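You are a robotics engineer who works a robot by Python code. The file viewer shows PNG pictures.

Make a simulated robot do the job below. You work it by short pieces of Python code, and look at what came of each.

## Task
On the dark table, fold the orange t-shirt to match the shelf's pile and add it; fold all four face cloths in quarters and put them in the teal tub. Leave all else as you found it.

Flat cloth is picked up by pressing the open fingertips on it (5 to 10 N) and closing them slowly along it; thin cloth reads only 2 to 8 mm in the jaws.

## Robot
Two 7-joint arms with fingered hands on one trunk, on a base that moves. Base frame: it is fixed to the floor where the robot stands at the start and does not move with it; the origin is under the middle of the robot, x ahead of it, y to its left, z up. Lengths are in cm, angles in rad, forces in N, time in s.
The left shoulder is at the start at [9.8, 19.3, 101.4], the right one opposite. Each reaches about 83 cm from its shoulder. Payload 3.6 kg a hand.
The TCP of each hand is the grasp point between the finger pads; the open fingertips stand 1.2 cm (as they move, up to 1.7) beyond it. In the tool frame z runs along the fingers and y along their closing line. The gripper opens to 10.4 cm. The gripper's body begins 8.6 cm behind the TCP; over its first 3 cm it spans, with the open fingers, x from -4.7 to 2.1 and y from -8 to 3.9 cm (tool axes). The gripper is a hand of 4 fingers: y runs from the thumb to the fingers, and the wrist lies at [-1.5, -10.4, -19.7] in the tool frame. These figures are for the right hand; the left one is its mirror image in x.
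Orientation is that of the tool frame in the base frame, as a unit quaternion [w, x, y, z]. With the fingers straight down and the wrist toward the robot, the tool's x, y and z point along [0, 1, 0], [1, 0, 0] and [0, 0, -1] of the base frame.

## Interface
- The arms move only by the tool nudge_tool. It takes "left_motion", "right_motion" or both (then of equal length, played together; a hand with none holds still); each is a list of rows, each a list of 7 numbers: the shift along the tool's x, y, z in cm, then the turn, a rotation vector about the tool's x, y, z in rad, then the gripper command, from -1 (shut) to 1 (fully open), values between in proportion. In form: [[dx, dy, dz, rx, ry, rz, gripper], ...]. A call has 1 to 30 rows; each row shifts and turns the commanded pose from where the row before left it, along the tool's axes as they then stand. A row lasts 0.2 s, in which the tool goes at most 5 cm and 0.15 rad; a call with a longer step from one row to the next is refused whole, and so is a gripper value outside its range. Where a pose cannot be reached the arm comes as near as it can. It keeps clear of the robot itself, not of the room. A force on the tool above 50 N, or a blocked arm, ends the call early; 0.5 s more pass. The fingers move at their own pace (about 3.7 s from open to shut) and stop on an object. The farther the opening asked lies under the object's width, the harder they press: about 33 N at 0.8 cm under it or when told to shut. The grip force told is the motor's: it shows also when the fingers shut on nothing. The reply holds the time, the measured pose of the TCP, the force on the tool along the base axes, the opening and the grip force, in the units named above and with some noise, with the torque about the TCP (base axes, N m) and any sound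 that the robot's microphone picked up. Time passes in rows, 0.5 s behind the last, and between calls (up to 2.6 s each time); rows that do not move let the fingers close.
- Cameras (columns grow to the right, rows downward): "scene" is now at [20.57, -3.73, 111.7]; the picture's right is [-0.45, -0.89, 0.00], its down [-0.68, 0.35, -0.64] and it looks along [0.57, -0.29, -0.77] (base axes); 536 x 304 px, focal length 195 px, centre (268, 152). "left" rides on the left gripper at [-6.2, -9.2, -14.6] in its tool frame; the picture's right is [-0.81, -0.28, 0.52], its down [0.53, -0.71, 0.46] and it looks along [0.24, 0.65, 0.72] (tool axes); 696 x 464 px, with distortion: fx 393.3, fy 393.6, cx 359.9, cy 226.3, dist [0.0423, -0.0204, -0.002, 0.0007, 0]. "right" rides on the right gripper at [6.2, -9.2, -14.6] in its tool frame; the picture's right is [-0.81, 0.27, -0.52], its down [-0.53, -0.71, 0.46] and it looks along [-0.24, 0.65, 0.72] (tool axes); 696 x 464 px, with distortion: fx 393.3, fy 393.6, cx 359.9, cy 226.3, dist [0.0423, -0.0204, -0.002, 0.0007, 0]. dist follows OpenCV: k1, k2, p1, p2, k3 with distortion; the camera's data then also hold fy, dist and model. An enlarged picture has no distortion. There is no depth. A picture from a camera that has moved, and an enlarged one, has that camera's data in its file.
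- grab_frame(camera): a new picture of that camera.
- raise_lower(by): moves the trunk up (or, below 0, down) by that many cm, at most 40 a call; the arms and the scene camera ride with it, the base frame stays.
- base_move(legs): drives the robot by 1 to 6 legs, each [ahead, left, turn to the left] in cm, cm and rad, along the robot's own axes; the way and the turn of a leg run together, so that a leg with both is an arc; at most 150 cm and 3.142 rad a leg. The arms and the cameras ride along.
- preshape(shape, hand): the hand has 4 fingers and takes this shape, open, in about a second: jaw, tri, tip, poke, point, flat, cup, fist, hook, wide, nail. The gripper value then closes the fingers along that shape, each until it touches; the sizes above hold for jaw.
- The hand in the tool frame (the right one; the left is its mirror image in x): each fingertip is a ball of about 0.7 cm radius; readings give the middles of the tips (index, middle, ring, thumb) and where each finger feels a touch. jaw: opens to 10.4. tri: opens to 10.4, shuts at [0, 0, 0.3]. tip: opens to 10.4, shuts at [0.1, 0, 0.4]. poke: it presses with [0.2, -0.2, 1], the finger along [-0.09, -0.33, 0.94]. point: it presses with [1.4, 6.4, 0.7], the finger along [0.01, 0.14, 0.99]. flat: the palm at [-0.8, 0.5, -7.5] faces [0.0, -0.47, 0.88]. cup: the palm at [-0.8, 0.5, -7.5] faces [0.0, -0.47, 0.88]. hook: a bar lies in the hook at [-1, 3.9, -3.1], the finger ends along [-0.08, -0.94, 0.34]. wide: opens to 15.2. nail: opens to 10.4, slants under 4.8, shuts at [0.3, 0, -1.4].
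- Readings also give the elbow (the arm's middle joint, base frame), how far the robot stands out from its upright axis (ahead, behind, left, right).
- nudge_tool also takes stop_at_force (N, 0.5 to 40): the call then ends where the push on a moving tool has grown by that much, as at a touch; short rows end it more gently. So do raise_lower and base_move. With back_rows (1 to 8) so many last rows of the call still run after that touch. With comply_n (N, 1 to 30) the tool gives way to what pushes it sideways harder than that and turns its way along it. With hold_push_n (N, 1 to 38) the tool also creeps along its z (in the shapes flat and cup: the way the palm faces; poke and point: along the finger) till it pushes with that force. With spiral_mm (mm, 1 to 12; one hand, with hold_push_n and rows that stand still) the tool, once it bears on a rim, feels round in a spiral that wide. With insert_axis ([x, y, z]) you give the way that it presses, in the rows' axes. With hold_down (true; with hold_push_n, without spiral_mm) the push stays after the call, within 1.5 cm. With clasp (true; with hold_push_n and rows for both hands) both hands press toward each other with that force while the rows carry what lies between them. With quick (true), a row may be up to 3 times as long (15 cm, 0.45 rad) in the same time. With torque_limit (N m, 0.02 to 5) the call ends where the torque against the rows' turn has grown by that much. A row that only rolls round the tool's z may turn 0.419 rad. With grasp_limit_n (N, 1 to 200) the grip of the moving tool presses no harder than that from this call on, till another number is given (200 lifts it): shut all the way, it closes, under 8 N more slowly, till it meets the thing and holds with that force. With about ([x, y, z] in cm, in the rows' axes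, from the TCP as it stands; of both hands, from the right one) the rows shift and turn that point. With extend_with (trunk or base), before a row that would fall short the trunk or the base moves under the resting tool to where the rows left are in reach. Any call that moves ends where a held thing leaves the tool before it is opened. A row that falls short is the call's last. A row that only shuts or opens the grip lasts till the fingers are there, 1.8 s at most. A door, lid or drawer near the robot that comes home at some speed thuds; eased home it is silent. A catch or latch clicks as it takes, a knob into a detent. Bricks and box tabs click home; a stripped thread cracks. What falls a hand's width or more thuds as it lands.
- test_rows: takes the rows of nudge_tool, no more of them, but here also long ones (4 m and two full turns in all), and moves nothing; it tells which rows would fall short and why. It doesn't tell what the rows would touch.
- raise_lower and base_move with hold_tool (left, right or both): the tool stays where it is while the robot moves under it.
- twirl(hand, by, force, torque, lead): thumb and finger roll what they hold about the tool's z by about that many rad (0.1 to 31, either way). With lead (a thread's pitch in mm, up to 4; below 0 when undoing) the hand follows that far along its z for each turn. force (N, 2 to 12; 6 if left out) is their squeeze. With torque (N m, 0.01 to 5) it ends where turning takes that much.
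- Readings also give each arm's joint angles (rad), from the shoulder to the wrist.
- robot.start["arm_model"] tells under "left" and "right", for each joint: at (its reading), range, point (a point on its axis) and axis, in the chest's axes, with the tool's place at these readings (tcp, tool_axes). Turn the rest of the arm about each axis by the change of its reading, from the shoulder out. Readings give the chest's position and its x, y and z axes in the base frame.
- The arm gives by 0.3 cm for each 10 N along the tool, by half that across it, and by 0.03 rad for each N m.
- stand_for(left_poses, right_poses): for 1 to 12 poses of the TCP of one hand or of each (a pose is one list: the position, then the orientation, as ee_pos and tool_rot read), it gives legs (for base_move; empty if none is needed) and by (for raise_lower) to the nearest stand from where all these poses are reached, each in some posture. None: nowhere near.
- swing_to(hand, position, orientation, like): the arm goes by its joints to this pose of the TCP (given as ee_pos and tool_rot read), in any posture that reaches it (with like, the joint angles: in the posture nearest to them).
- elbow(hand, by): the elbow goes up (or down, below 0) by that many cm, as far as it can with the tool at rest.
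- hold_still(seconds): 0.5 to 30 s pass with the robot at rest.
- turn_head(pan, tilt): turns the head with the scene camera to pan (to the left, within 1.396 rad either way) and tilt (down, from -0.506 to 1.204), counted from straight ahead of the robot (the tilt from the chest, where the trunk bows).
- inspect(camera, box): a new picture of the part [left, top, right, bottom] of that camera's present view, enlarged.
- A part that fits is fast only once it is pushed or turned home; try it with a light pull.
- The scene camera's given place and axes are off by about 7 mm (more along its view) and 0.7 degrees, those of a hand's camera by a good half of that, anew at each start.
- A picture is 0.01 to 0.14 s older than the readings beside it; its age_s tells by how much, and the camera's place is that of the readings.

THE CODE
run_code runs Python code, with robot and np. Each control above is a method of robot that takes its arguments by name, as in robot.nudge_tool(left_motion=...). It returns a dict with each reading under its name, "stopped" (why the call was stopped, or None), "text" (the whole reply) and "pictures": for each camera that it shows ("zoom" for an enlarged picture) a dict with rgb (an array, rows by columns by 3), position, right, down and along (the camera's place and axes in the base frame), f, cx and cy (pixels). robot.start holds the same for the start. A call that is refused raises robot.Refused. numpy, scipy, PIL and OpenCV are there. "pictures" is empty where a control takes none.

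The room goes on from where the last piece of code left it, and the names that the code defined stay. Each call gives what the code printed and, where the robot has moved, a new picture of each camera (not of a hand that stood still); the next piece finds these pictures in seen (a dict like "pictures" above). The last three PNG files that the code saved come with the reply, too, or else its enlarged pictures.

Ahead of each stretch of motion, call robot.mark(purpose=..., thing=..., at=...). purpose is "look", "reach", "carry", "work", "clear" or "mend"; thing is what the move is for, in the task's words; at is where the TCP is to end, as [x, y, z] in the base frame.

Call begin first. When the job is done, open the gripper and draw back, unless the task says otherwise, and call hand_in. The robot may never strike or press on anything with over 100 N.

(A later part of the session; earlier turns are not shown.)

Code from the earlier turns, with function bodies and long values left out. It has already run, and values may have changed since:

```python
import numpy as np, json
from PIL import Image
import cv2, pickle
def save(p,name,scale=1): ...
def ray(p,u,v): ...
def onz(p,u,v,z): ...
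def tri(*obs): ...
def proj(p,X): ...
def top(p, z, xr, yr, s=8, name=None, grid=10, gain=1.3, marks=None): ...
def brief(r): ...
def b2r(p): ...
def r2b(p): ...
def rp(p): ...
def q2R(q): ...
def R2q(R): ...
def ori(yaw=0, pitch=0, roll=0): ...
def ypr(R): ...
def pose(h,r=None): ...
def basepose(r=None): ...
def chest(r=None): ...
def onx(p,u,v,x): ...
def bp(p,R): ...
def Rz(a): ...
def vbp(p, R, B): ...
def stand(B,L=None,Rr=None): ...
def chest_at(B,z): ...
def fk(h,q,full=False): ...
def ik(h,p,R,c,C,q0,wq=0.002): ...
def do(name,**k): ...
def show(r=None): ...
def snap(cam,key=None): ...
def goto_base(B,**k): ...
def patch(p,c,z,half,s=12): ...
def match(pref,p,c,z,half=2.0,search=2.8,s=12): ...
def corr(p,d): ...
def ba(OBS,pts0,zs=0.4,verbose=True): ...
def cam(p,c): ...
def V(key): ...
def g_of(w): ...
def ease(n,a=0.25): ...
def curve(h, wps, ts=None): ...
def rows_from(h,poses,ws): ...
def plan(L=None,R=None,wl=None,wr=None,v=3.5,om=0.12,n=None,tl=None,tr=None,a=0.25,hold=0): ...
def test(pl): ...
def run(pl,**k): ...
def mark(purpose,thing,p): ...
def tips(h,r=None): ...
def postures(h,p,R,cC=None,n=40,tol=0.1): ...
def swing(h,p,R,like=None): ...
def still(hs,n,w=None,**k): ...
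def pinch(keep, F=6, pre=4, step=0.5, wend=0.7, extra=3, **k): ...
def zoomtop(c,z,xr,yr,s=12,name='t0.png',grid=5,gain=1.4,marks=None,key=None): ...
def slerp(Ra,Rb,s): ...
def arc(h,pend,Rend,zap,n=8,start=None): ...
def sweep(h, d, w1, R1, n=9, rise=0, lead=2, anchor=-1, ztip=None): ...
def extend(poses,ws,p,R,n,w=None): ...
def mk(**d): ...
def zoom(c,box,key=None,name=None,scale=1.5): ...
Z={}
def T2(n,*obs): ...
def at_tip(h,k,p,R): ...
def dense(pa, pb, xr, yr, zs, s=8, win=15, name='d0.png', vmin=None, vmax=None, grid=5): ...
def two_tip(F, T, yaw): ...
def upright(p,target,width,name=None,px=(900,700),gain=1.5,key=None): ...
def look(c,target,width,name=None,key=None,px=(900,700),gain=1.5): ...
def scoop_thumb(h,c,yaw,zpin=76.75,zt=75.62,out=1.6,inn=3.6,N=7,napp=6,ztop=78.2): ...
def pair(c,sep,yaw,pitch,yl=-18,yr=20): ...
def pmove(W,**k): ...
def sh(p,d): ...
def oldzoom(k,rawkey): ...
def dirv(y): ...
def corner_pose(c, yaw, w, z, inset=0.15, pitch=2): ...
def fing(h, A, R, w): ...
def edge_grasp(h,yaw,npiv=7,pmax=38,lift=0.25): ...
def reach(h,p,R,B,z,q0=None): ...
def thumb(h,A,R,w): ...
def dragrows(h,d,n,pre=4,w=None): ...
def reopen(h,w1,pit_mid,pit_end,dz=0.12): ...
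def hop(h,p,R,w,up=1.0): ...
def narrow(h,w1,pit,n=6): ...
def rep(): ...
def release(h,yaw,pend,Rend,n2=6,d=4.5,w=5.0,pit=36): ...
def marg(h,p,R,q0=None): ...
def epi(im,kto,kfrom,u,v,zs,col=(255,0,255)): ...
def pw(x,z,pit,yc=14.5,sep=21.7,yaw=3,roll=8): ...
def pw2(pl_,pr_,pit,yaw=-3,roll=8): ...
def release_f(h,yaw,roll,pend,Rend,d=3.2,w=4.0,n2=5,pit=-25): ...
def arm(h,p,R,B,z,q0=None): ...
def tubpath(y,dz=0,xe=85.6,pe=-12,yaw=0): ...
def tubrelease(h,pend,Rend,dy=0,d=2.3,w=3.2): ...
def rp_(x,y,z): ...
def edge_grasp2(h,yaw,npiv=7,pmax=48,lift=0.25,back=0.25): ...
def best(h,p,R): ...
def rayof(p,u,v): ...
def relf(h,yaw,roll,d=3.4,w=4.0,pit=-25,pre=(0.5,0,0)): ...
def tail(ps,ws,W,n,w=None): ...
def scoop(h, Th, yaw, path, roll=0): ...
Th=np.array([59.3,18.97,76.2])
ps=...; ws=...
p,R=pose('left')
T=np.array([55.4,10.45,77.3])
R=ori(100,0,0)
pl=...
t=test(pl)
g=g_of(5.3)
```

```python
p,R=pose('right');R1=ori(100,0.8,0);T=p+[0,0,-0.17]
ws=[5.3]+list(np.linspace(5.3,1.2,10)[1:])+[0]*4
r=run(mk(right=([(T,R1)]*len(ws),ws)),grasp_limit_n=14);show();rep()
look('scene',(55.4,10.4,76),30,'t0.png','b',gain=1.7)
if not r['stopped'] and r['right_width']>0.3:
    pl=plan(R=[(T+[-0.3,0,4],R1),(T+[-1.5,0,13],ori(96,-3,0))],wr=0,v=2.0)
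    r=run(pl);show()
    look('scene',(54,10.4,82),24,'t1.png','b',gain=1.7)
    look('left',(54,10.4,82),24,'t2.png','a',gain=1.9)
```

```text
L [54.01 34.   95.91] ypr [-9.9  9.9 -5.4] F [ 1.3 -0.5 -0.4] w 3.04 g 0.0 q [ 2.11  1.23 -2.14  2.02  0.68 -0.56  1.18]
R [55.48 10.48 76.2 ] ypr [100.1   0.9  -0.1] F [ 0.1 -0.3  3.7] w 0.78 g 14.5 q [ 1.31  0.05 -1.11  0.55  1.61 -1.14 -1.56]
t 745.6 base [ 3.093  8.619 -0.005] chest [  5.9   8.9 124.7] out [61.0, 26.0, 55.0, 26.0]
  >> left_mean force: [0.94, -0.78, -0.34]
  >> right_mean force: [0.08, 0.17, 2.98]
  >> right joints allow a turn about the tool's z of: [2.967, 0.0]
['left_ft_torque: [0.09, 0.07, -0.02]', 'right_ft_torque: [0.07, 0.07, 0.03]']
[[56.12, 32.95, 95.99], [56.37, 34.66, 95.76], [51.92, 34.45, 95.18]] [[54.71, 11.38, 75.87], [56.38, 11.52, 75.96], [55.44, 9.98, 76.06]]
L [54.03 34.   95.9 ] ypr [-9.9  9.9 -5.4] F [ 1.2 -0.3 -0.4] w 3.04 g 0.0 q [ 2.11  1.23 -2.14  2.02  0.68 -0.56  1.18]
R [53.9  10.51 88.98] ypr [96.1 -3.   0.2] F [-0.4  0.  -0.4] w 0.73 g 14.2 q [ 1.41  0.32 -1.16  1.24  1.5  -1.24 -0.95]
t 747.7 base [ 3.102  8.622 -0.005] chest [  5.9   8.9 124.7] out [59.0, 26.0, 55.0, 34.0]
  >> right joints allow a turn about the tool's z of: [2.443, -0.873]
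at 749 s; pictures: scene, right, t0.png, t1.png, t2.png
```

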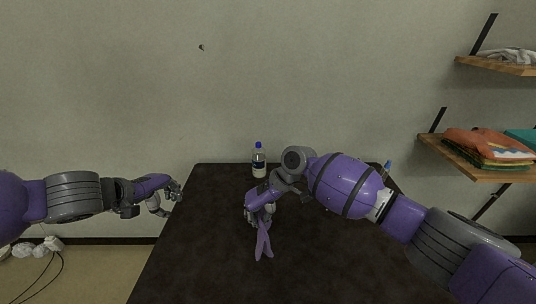

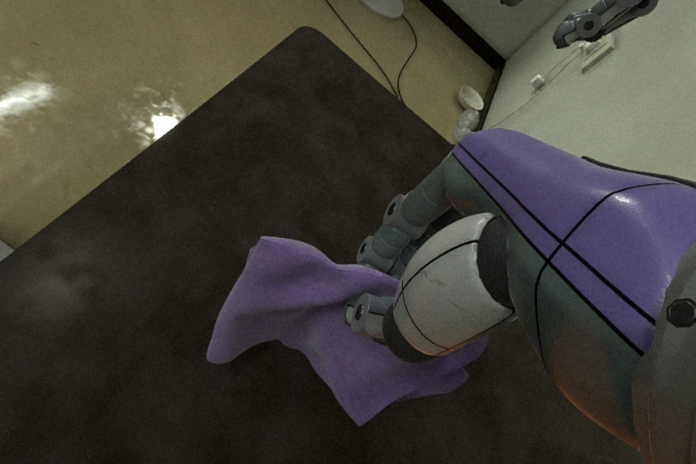

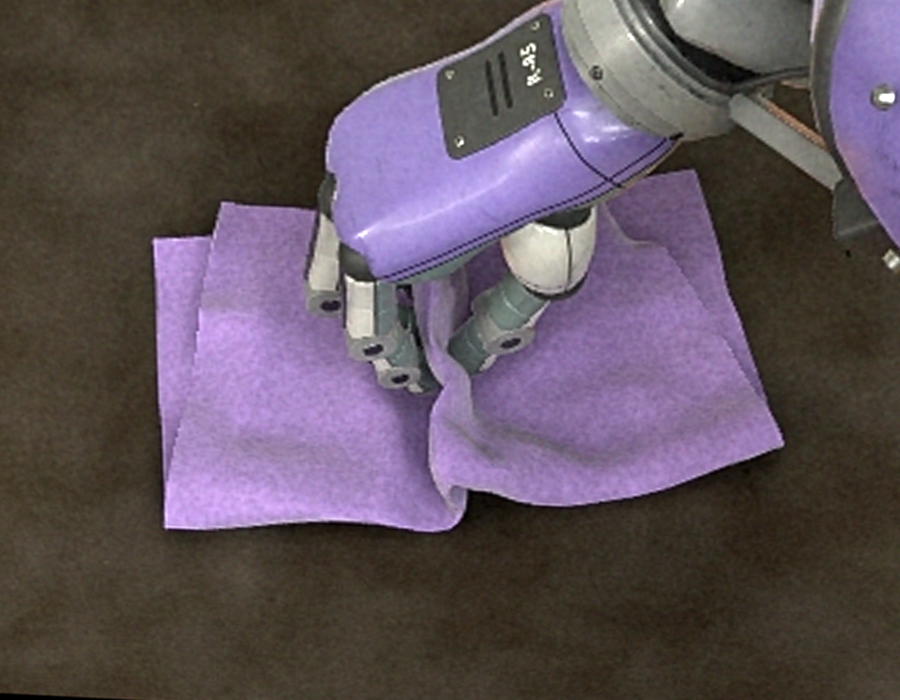

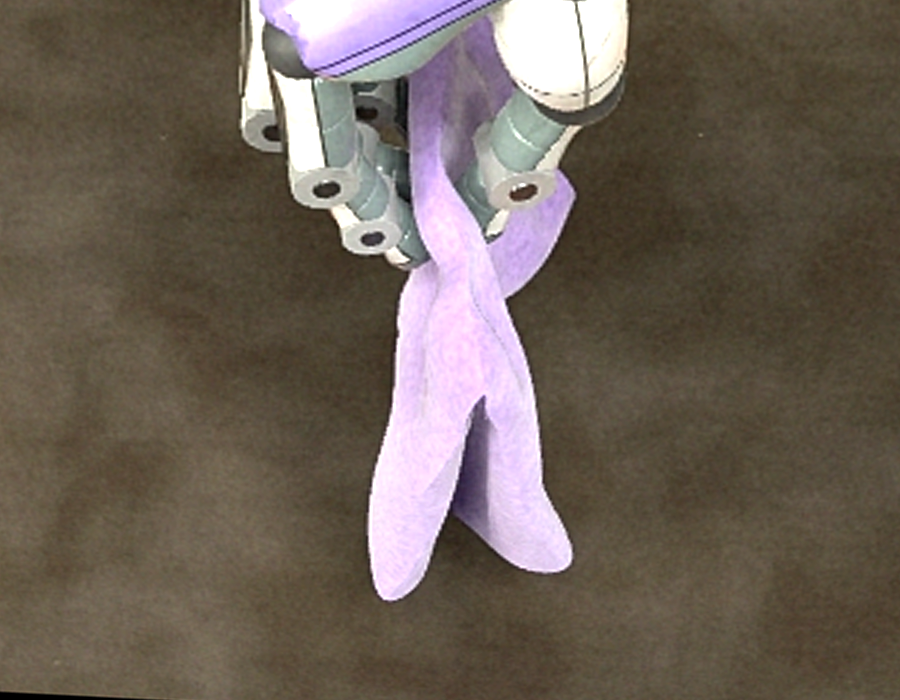

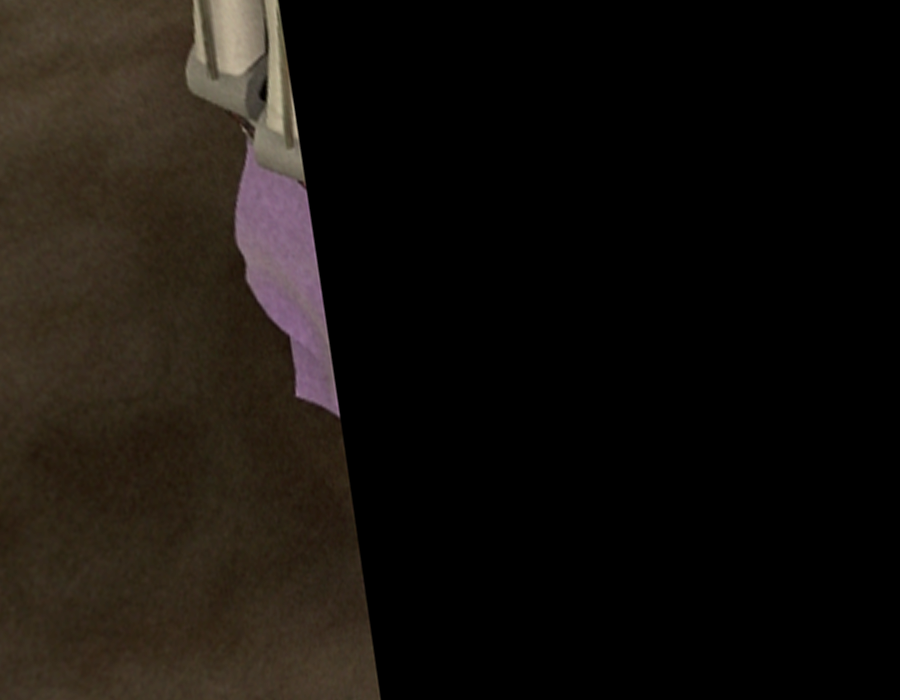

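```python
look('right',(54,9.5,84),20,'t2.png','c',gain=1.9)
mark('work','purple face cloth',(57.5,0,77.6))
pl=plan(R=[((48,5,88.5),ori(48,-5,0)),((45,0.5,87),ori(4,-8,0)),((48.5,0,83),ori(0,-14,0)),((53.5,0,79.5),ori(0,-24,0)),((57.5,0,77.6),ori(0,-30,0))],wr=0,v=2.4,om=0.14,tr=[0.27,0.54,0.7,0.86,1])
t=test(pl)
if 'short' not in t:
    r=run(pl);show()
    zoomtop('scene',75.8,(40,64),(-12,12),s=30,name='t0.png',grid=2,gain=1.6)
    look('right',(52,0,76),22,'t1.png','c',gain=1.9)
```

```text
test(29 rows): every row is in reach
right fingertips at the last pose, as now bent (base frame): [[54.1, -21.3, 76.7], [53.5, -22.8, 76.9], [52.6, -24.3, 77.2], [52.9, -21.3, 77.7]]
L [54.05 34.   95.9 ] ypr [-9.9  9.9 -5.4] F [ 1.4 -0.4 -0.3] w 3.04 g 0.1 q [ 2.11  1.23 -2.14  2.02  0.68 -0.56  1.18]
R [57.52 -0.   77.59] ypr [ -0.  -30.1  -0. ] F [-0.1  0.9 -0.8] w 0.65 g 13.9 q [ 1.28  0.2  -1.02  0.88  0.78 -1.32  0.56]
t 755.3 base [ 3.093  8.619 -0.005] chest [  5.9   8.9 124.7] out [63.0, 26.0, 55.0, 31.0]
  >> right joints allow a turn about the tool's z of: [0.698, -0.698]
at 755 s; pictures: scene, right, t2.png, t0.png, t1.png
```

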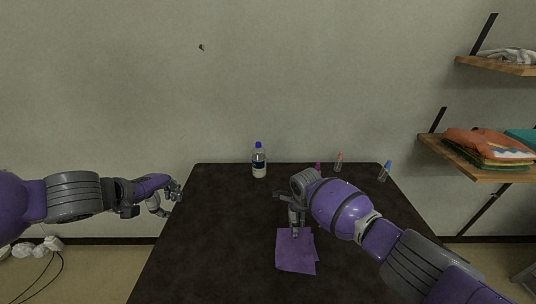

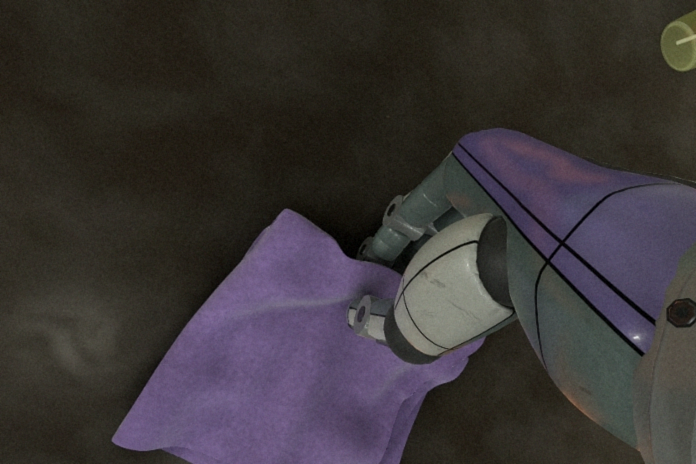

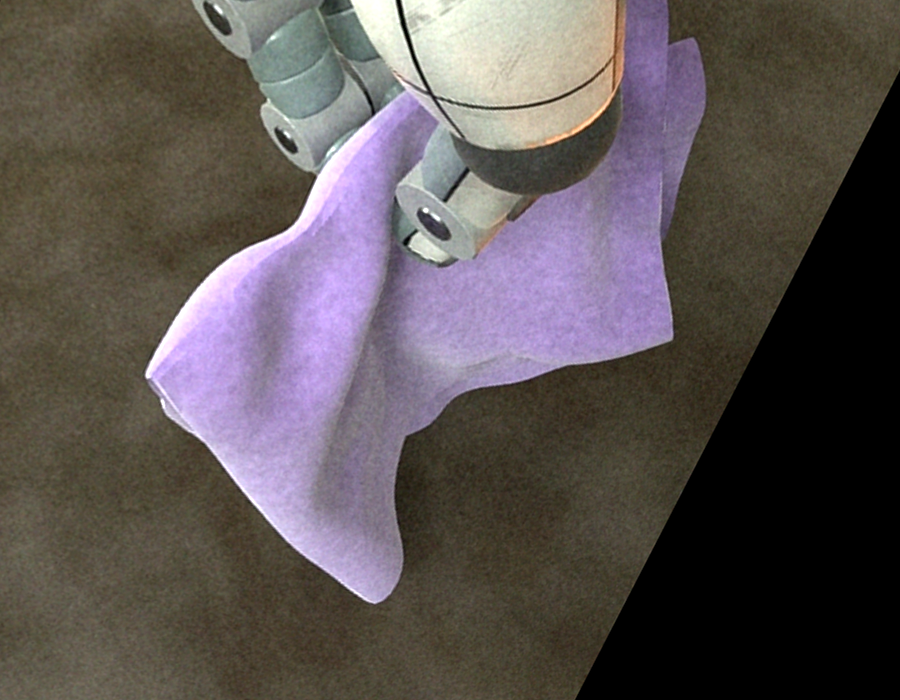

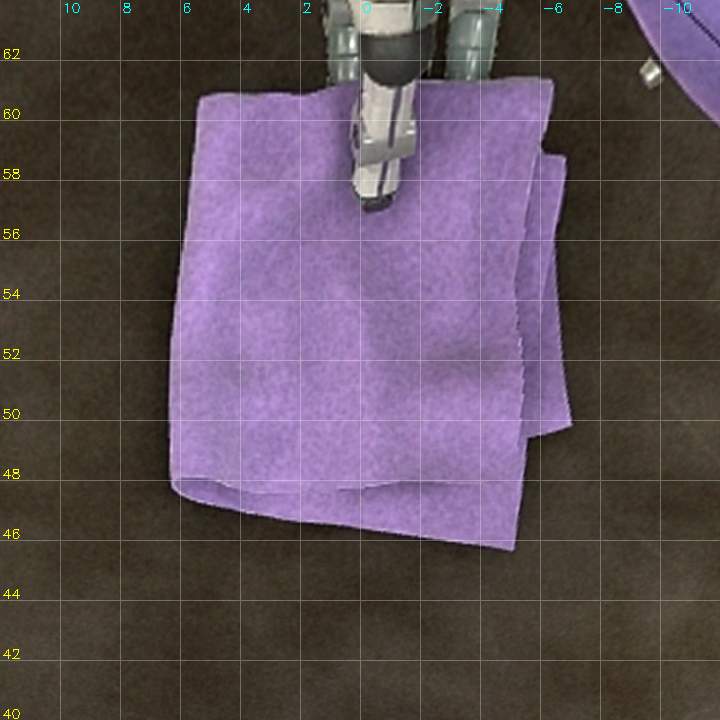

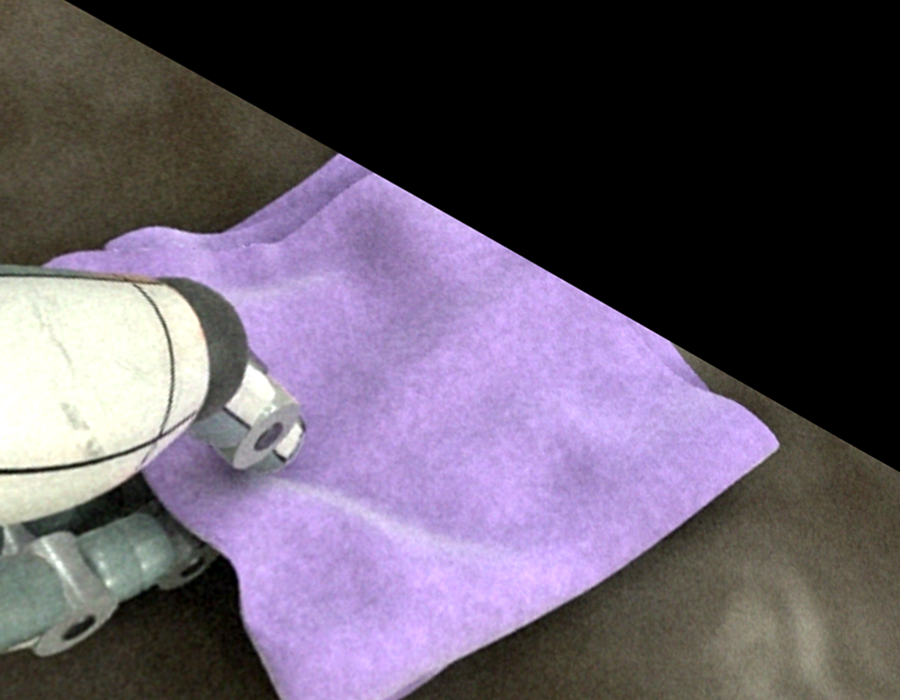

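```python
mark('carry','purple face cloth',(50,-12.3,105.8))
pl=plan(R=[((55.5,-1.5,83),ori(0,-20,0)),((52,-7,94),ori(0,-8,0)),((50,-12.3,105.8),ori(0,0,0))],L=[((51,23,106),ori(-5,18,0))],wr=0,wl=3.0,v=3.5)
t=test(pl);print(marg('right',np.array([50,-12.3,105.8]),ori(0,0,0)))
if 'short' not in t:
    r=run(pl);show()
    look('right',(50,-12.3,100),22,'t1.png','c',gain=1.9)
```

```text
test(12 rows): every row is in reach
left fingertips at the last pose, as now bent (base frame): [[57.6, 0.6, 106.3], [58.4, 2.1, 106.3], [59.0, 3.6, 106.7], [54.0, 3.1, 105.0]]
right fingertips at the last pose, as now bent (base frame): [[42.6, -29.9, 105.4], [42.1, -31.6, 105.4], [41.0, -32.8, 105.6], [41.1, -30.0, 105.6]]
ep 0.0 er 0.0 marg 0.30 q [ 1.23  0.95 -0.66  2.22  0.87 -1.66  0.89] elbow [ 24. -35. 113.]
L [ 51.    23.   105.97] ypr [-4.9 18.3 -0.1] F [ 1.1 -0.4 -0.3] w 3.04 g 0.1 q [ 2.17  1.   -1.94  2.39  0.53 -1.22  1.59]
R [ 49.85 -12.28 105.72] ypr [-0.2  0.2  0.1] F [ 0.1  0.  -0.4] w 0.65 g 13.8 q [ 1.26  0.99 -0.72  2.22  0.88 -1.62  0.92]
t 758.3 base [ 3.102  8.622 -0.005] chest [  5.9   8.9 124.8] out [53.0, 26.0, 51.0, 52.0]
  >> left joints allow a turn about the tool's z of: [0.873, -1.571]
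  >> right joints allow a turn about the tool's z of: [2.269, -3.84]
at 759 s; pictures: scene, right, left, t1.png
```

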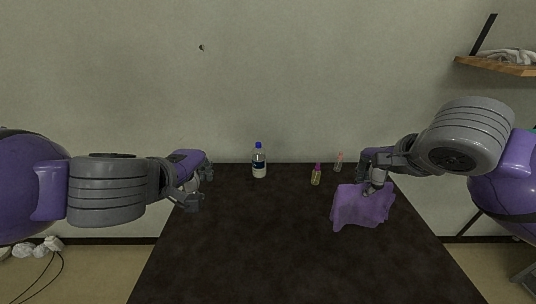

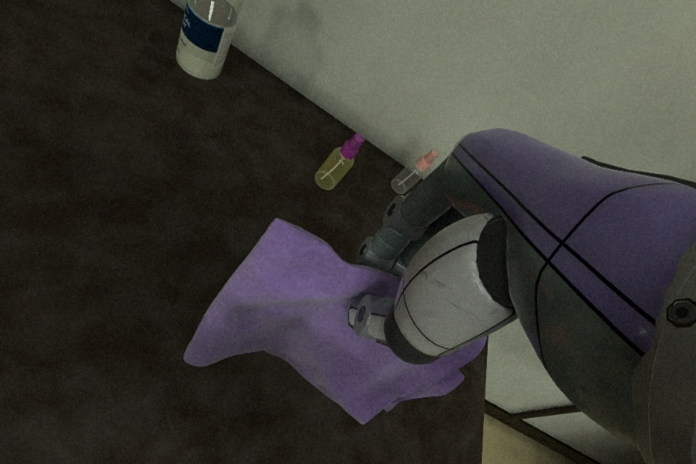

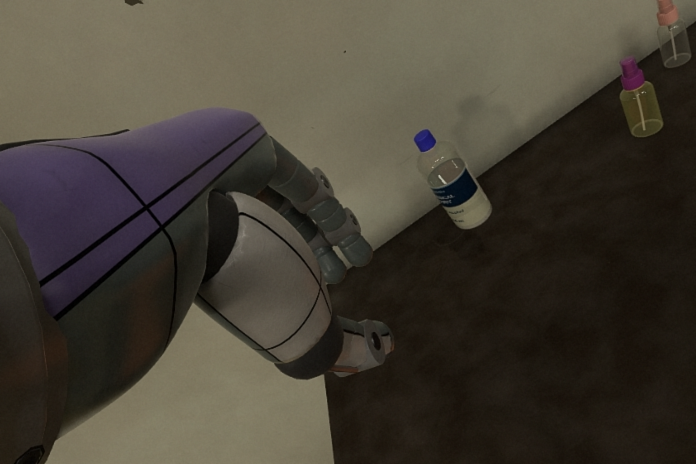

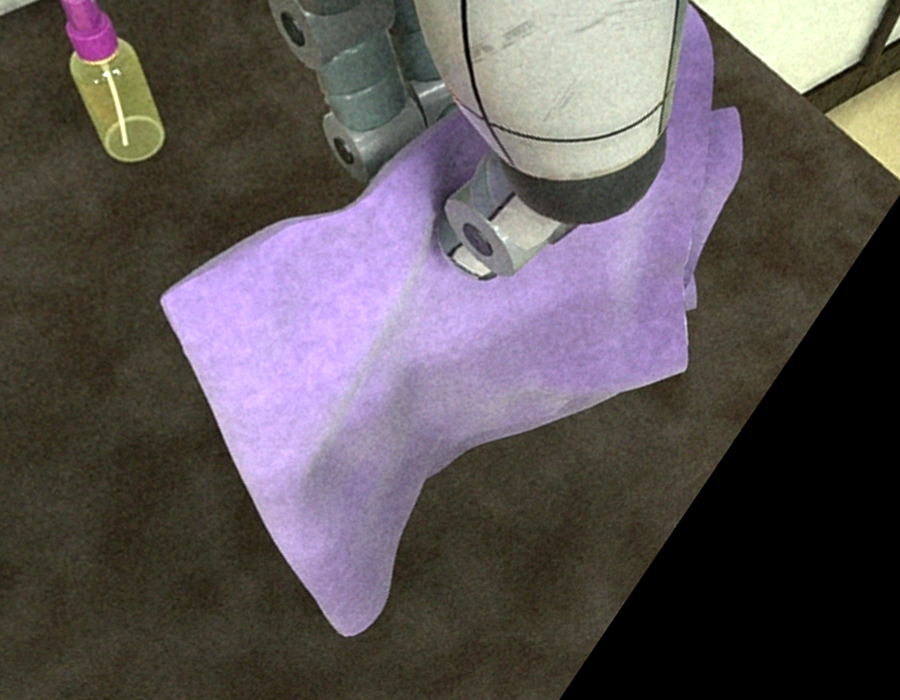

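```python
mark('carry','purple face cloth',(69.8,-112,105.8))
r=do('base_move',legs=[[10,-87,0.005],[10,-12.5,0]]);show()
zoomtop('scene',93.2,(66,96),(-124,-88),s=22,name='t0.png',grid=5,gain=1.5)
zoomtop('right',93.2,(66,96),(-124,-88),s=22,name='t1.png',grid=5,gain=1.7)
```

```text
L [ 70.64 -77.35 105.98] ypr [-5.  18.2 -0.1] F [ 1.  -0.4 -0.1] w 3.04 g 0.1 q [ 2.17  1.   -1.94  2.39  0.54 -1.22  1.59]
R [  69.44 -112.65  105.72] ypr [-0.3  0.2  0.1] F [-0.1  0.3 -0.2] w 0.65 g 14.3 q [ 1.27  0.99 -0.72  2.22  0.88 -1.62  0.92]
t 768.6 base [ 22.476 -91.112  -0.003] chest [ 25.5 -91.4 124.8] out [53.0, 26.0, 51.0, 52.0]
at 770 s; pictures: scene, right, left, t0.png, t1.png
```

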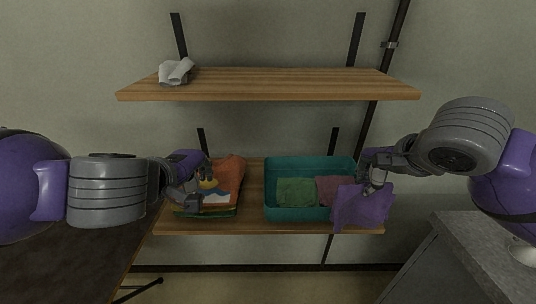

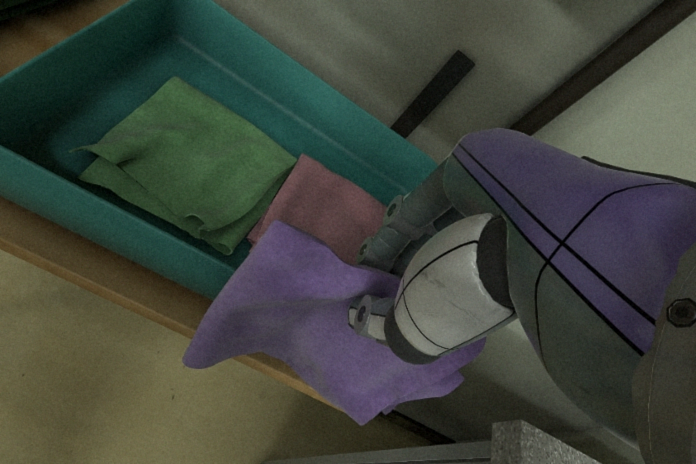

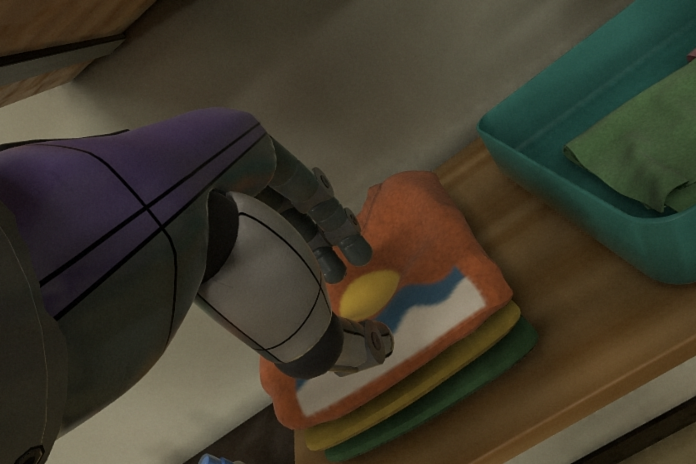

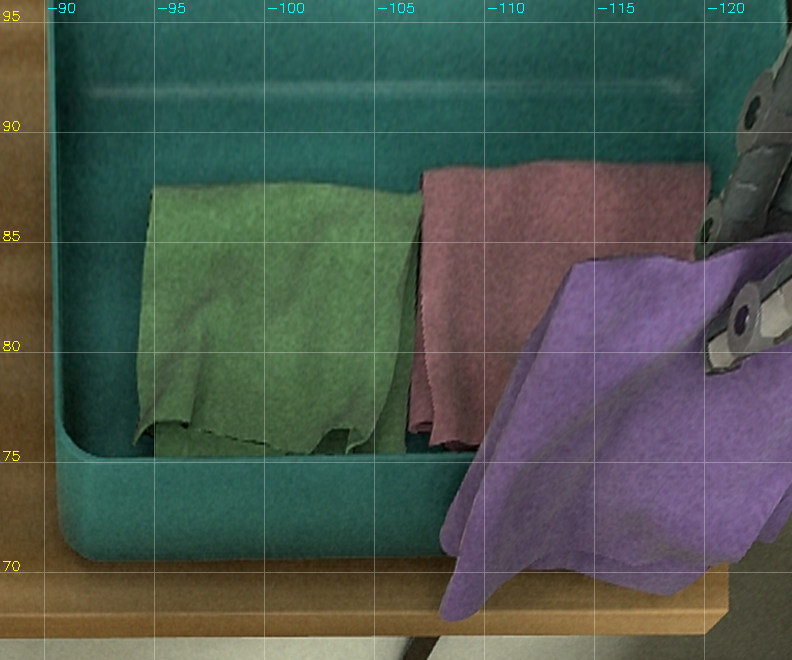

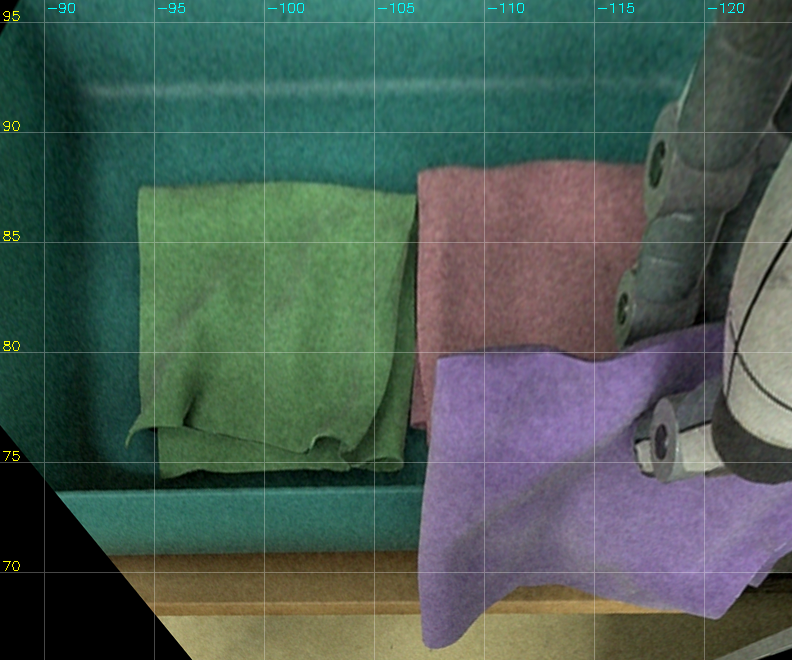

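```python
look('scene',(84,-70,126),18,'t2.png','g0',gain=1.25)
y=-112.9
W=[((74,y,102.8),ori(0,0)),((79,y,99.7),ori(0,-2)),((83,y,97.4),ori(0,-4)),((85.4,y,96.05),ori(0,-9))]
f=curve('right',W);Wr=np.array([f(s)[0]+f(s)[1]@[-1.5,-10.4,-19.7] for s in np.linspace(0,1,12)]);print(np.round(np.hypot(np.maximum(77-Wr[:,0],0),123.1-Wr[:,2]),1))
mark('carry','purple face cloth',W[-1][0])
pl=plan(R=W,L=[((68.5,-74,116),ori(-10,26)),((69,-70,126),ori(-18,30)),((73.5,-67.5,130),ori(-25,32))],wr=0,wl=2.8,n=14)
t=test(pl)
if 'short' not in t:
    r=run(pl);show();rep()
    zoomtop('scene',94.5,(66,96),(-124,-88),s=22,name='t0.png',grid=5,gain=1.5)
    look('right',(82,-113,95),24,'t1.png','c',gain=1.9)
```

```text
[18.2 16.7 15.1 13.7 12.1 10.6  9.2  8.   6.9  6.2  5.7  6. ]
test(14 rows): every row is in reach
left fingertips at the last pose, as now bent (base frame): [[43.6, -92.1, 130.8], [44.9, -90.9, 130.8], [45.9, -89.7, 131.2], [41.4, -88.8, 128.5]]
right fingertips at the last pose, as now bent (base frame): [[37.6, -136.5, 95.6], [37.0, -138.1, 95.5], [36.0, -139.4, 95.9], [36.1, -136.5, 96.0]]
L [ 73.45 -67.42 130.01] ypr [-24.8  32.1  -0.3] F [ 1.1 -0.5 -0.1] w 2.81 g 0.0 q [ 2.53  1.36 -1.64  2.03  1.53 -0.82  0.39]
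R [  85.39 -112.88   96.08] ypr [ 0.2 -9.2  0.1] F [-0.1  0.5 -0.5] w 0.65 g 14.4 q [ 1.42  0.56 -0.87  1.28  0.8  -1.37  0.48]
t 773.6 base [ 22.484 -91.13   -0.003] chest [ 25.5 -91.4 124.8] out [69.0, 26.0, 56.0, 42.0]
  >> left joints allow a turn about the tool's z of: [3.142, -2.967]
  >> right joints allow a turn about the tool's z of: [1.396, -1.047]
['left_ft_torque: [0.06, 0.03, -0.03]', 'right_ft_torque: [-0.05, 0.03, -0.01]']
[[75.03, -68.82, 130.72], [75.7, -67.26, 130.76], [71.91, -66.69, 128.46]] [[86.18, -112.21, 95.63], [86.35, -113.92, 95.46], [84.96, -112.83, 96.15]]
at 774 s; pictures: scene, right, left, t2.png, t0.png, t1.png
```

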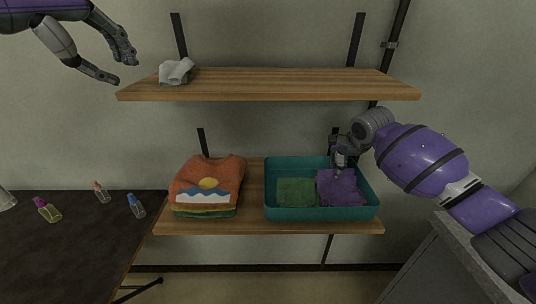

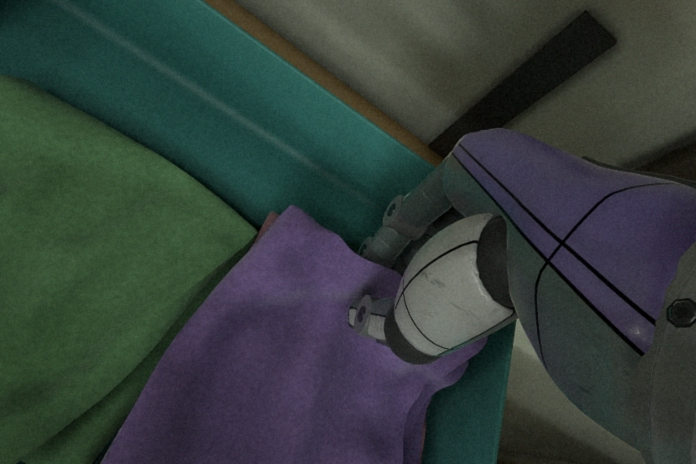

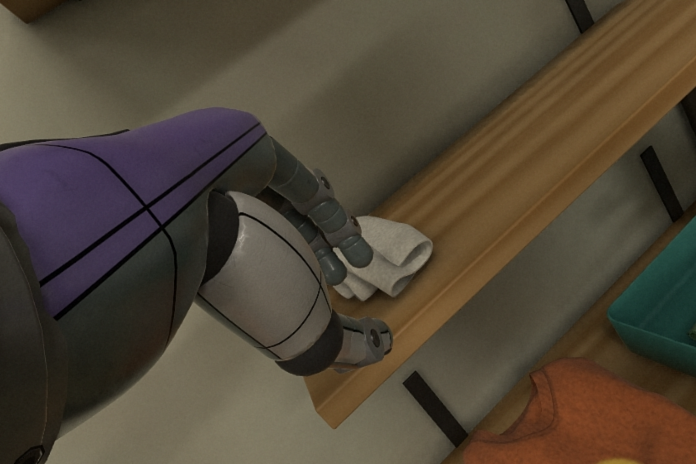

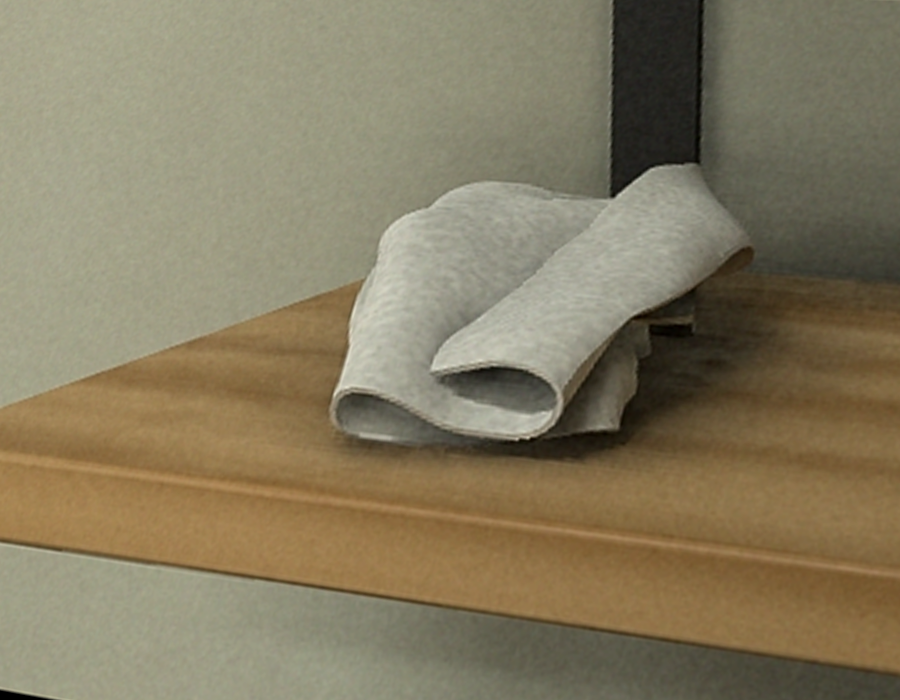

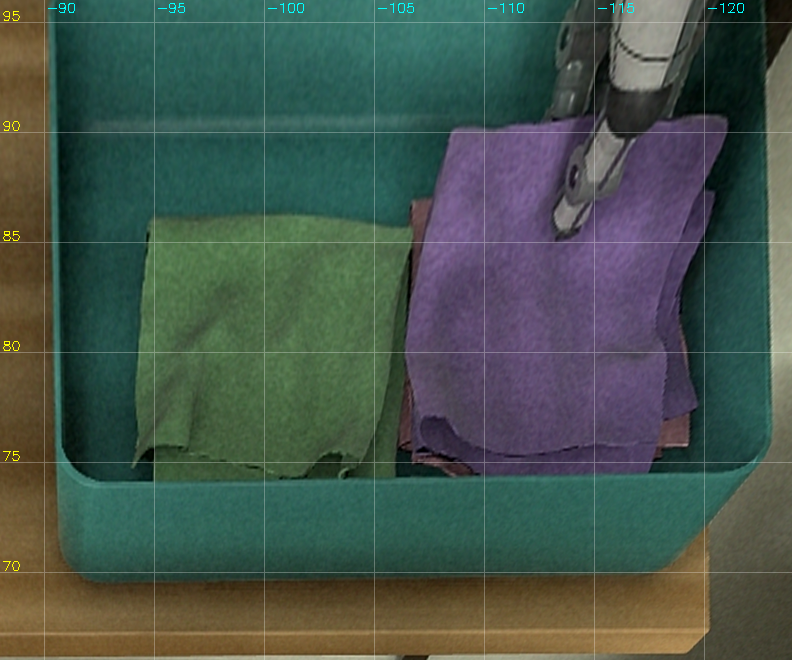

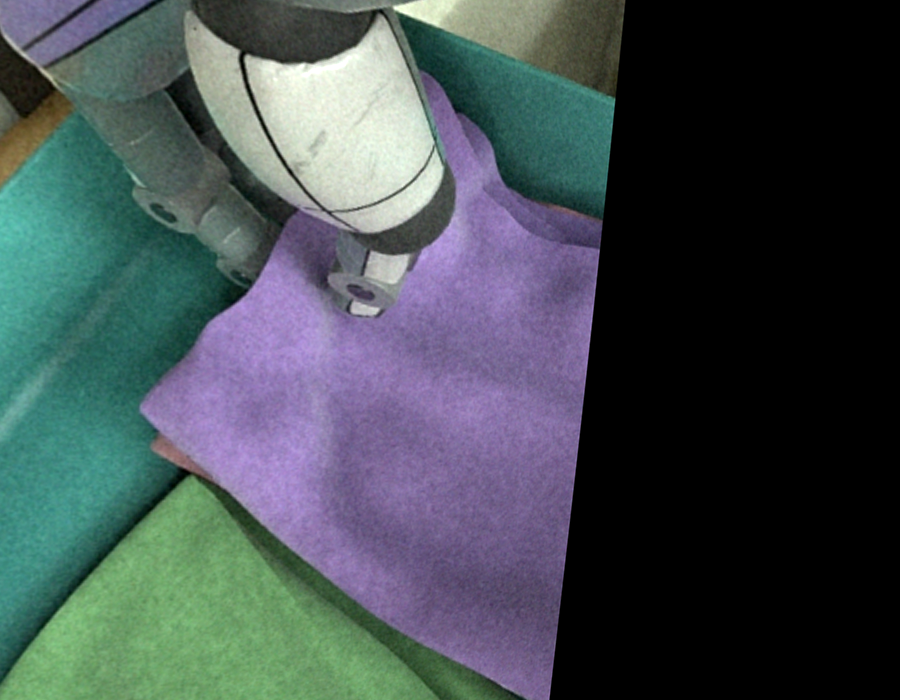

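```python
mark('clear','purple face cloth',(86.5,-112.9,98))
ps,ws=sweep('right',np.array([3.2,0,0.05]),3.2,ori(0,-7),n=9,lead=3,anchor=1)
A=ps[-1][0]+ps[-1][1]@[0,2.3,0.3]
for pit,dz in ((-3,0.7),(2,1.6),(6,2.5)):
    R=ori(0,pit);ps.append((A+[0.1,0,dz]-R@[0,2.3,0.3],R));ws.append(3.2)
Wr=np.array([p+R@[-1.5,-10.4,-19.7] for p,R in ps]);print(np.round(np.hypot(np.maximum(77-Wr[:,0],0),123.1-Wr[:,2]),1),A)
pl=mk(right=(ps,ws));t=test(pl)
if 'short' not in t:
    r=run(pl);show();rep()
    zoomtop('scene',94.5,(66,96),(-124,-88),s=22,name='t0.png',grid=5,gain=1.5)
    look('right',(85,-113,95),20,'t1.png','c',gain=1.9)
    look('left',(82,-71,126),12,'t2.png','g1',gain=1.3)
```

```text
[5.9 5.8 5.8 5.8 5.8 5.9 5.9 6.  6.  6.1 6.3 6.7] [  89.553 -112.873   95.67 ]
test(12 rows): every row is in reach
right fingertips at the last pose, as now bent (base frame): [[39.5, -137.2, 98.0], [39.0, -138.9, 97.9], [37.9, -140.1, 98.2], [38.0, -137.3, 98.0]]
L [ 73.44 -67.46 130.  ] ypr [-24.8  32.1  -0.3] F [ 0.9 -0.6 -0.2] w 2.81 g 0.1 q [ 2.53  1.36 -1.64  2.03  1.53 -0.82  0.39]
R [  87.32 -112.92   98.24] ypr [-0.1  6.5 -0.2] F [-0.2 -0.1  0. ] w 2.89 g 0.0 q [ 1.34  0.65 -0.87  1.48  0.64 -1.18  0.63]
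t 776.4 base [ 22.493 -91.127  -0.003] chest [ 25.5 -91.4 124.8] out [71.0, 26.0, 56.0, 44.0]
  >> right joints allow a turn about the tool's z of: [1.745, -1.396]
['left_ft_torque: [0.07, 0.02, -0.01]', 'right_ft_torque: [0.02, 0.0, 0.0]']
[[75.03, -68.86, 130.71], [75.7, -67.31, 130.75], [71.9, -66.73, 128.45]] [[89.58, -112.38, 98.1], [89.66, -114.04, 98.11], [85.03, -112.91, 97.61]]
at 776 s; pictures: scene, right, t0.png, t1.png, t2.png
```

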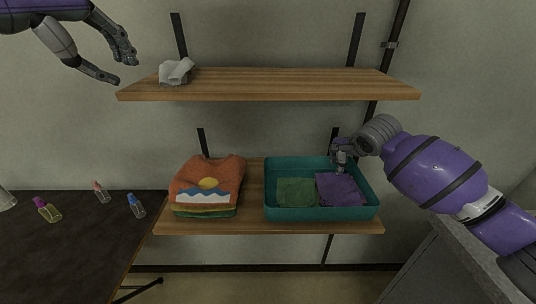

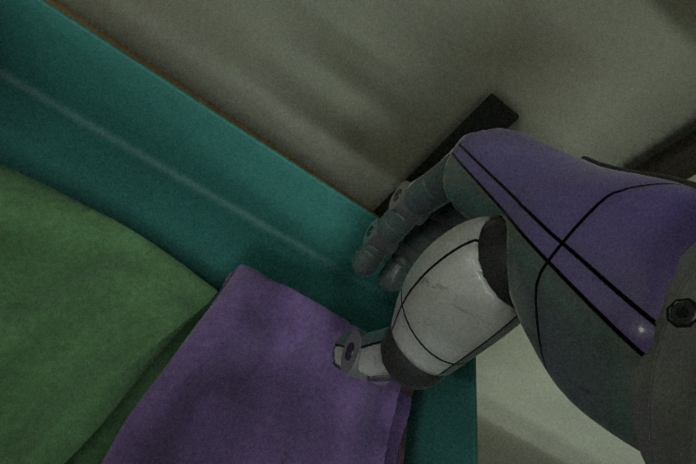

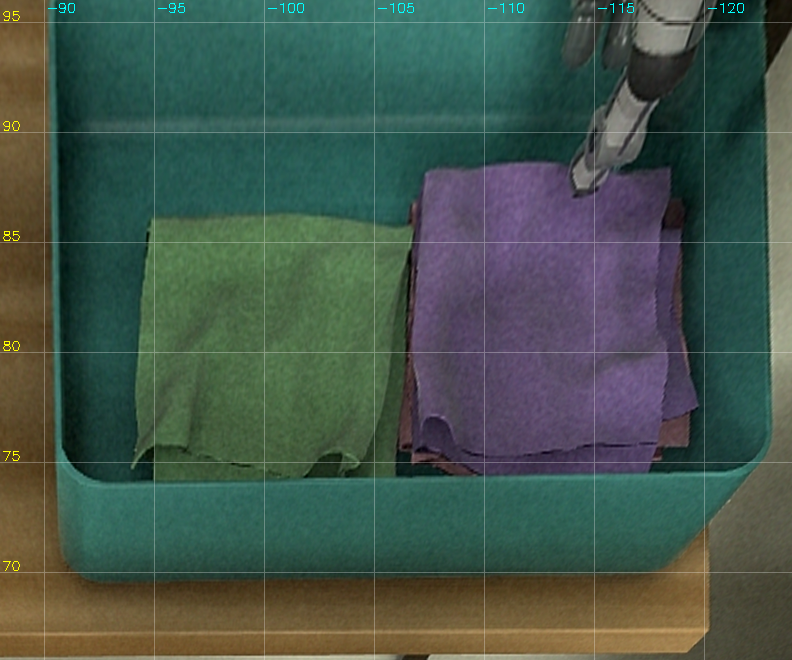

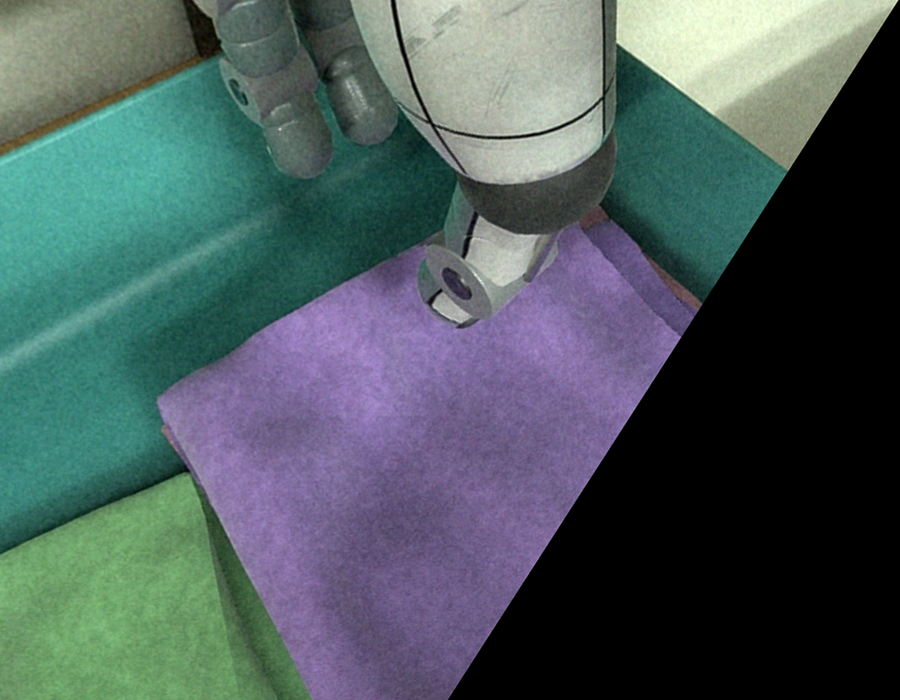

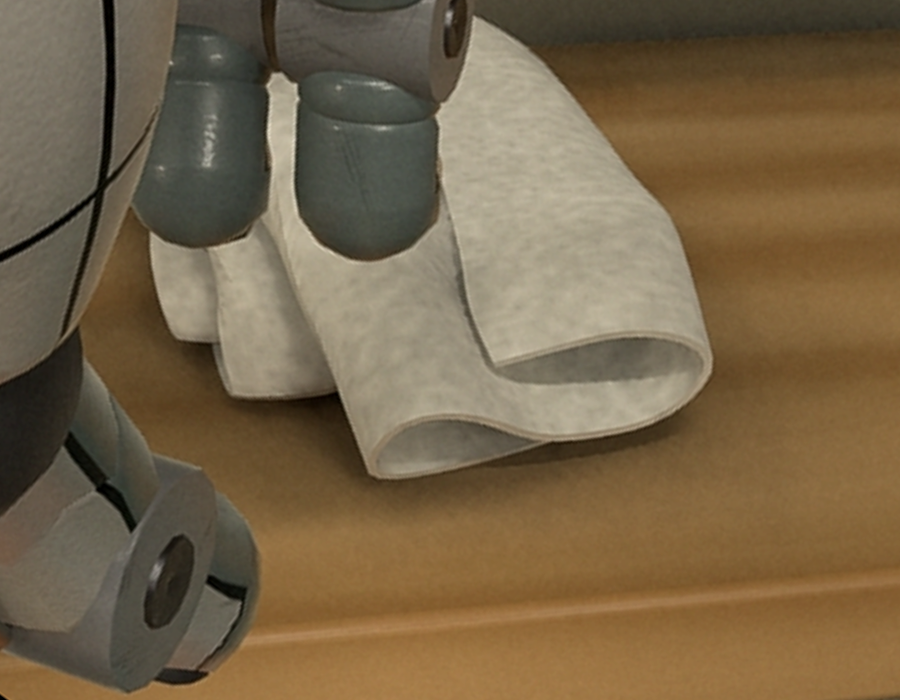

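```python
for nm,a,b in (('tip',(493,363),(432,373)),('right',(708,362),(558,402)),('leftloop',(372,463),(334,411)),('leftTop',(445,418),(362,391))):
    T2(nm,('g1',*a,1),('g0',*b,1))
im=Z['g0']['rgb'].copy()
for (u,v),col in (((560,347),(255,0,0)),((640,335),(0,255,0)),((560,440),(0,255,255)),((640,425),(255,255,0)),((465,290),(255,0,255)),((450,210),(0,0,255))):
    im=epi(im,'g0','g1',u,v,np.arange(125,128.6,0.5),col)
Image.fromarray(cv2.resize(im[220:480,340:680],(1020,780))).save('t0.png')
print(onz(Z['g1'],500,612,124.9),Z['g1']['position'])
```

```text
tip [ 80.59 -71.3  126.38] [0.02, 0.02]
right [ 80.27 -74.02 126.24] [0.09, 0.09]
leftloop [ 79.77 -69.64 125.59] [0.05, 0.05]
leftTop [ 79.4  -70.47 126.21] [0.04, 0.04]
[ 77.03  -70.699 124.9  ] [ 56.628 -66.51  137.229]
at 776 s; pictures: t0.png
```

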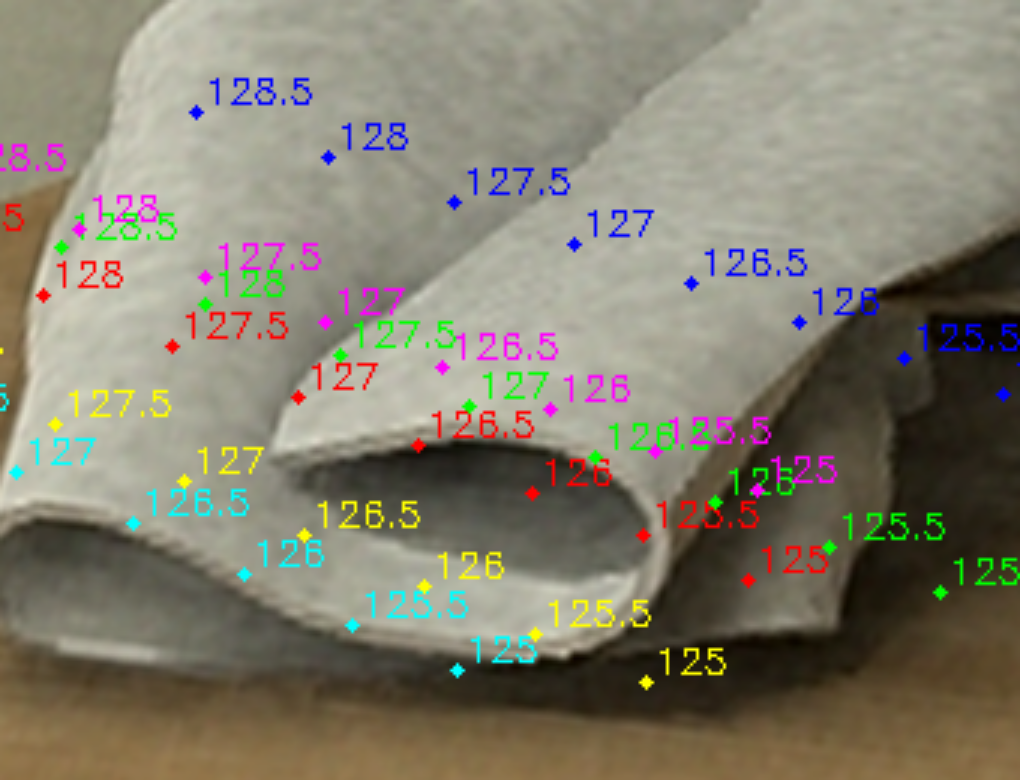

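```python
for o in ((-75,0,20),(-85,0,25),(-65,0,15)): print(o,marg('left',np.array([82.2,-71.7,126.6]),ori(*o)))
R=ori(-80,0,22);T=np.array([82.1,-71.7,126.65])
mark('reach','grey face cloth',T)
Lp=[((77,-69.5,132),ori(-55,14,12)),(T+[-0.8,0,3.4],R),(T,R)]
Rp=[((84,-112.9,100.6),ori(0,12)),((77,-112.7,103.5),ori(2,17)),((70,-112,106),ori(5,18))]
f=curve('right',Rp);Wr=np.array([f(s)[0]+f(s)[1]@[-1.5,-10.4,-19.7] for s in np.linspace(0,1,12)]);print(np.round(np.hypot(np.maximum(77-Wr[:,0],0),123.1-Wr[:,2]),1))
pl=plan(L=Lp,R=Rp,wl=5.4,wr=2.8,v=2.5)
t=test(pl)
if 'short' not in t:
    r=run(pl);show();rep()
    look('left',(82,-71.7,126.3),14,'t2.png','a',gain=1.3)
    look('scene',(82,-71.7,126.3),16,'t1.png','b',gain=1.25)
    zoomtop('scene',94.3,(66,96),(-124,-88),s=22,name='t0.png',grid=5,gain=1.5)
```

```text
(-75, 0, 20) ep 0.0 er 0.0 marg 0.65 q [ 2.31  0.77 -1.48  1.23  1.97 -1.31 -0.89] elbow [ 50. -53. 133.]
(-85, 0, 25) ep 0.0 er 0.0 marg 0.67 q [ 2.3   0.79 -1.47  1.23  2.04 -1.31 -1.11] elbow [ 50. -52. 133.]
(-65, 0, 15) ep 0.0 er 0.0 marg 0.62 q [ 2.34  0.75 -1.52  1.22  1.94 -1.31 -0.69] elbow [ 50. -53. 134.]
[ 6.8  7.3  8.5  9.9 11.4 13.1 14.8 16.5 18.1 19.6 21.2 22.8]
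test(13 rows): every row is in reach
left fingertips at the last pose, as now bent (base frame): [[48.2, -99.3, 126.1], [49.8, -99.6, 126.7], [51.1, -99.9, 127.7], [49.7, -95.2, 126.4]]
right fingertips at the last pose, as now bent (base frame): [[25.1, -130.2, 106.4], [24.6, -131.8, 106.4], [24.0, -133.4, 106.8], [20.6, -129.4, 105.1]]
L [ 82.1  -71.69 126.68] ypr [-80.   -0.1  22.3] F [ 1.  -0.4 -0.1] w 5.28 g 0.0 q [ 2.38  0.78 -1.6   1.23  2.09 -1.27 -1.03]
R [  70.05 -111.94  106.11] ypr [ 5.  17.7 -0.1] F [ 0.  -0.5  0.4] w 2.63 g 0.2 q [ 1.08  1.12 -0.7   2.39  0.6  -1.3   0.99]
t 779.5 base [ 22.484 -91.13   -0.003] chest [ 25.5 -91.4 124.8] out [64.0, 26.0, 45.0, 54.0]
  >> left joints allow a turn about the tool's z of: [0.873, -3.84]
  >> right joints allow a turn about the tool's z of: [0.698, -4.014]
['left_ft_torque: [0.11, 0.08, -0.05]', 'right_ft_torque: [0.09, 0.06, 0.08]']
[[82.33, -75.13, 126.05], [83.87, -74.93, 126.74], [81.6, -68.17, 126.43]] [[72.16, -111.24, 106.32], [72.21, -112.85, 106.38], [68.09, -112.14, 105.16]]
at 779 s; pictures: scene, right, left, t2.png, t1.png, t0.png
```

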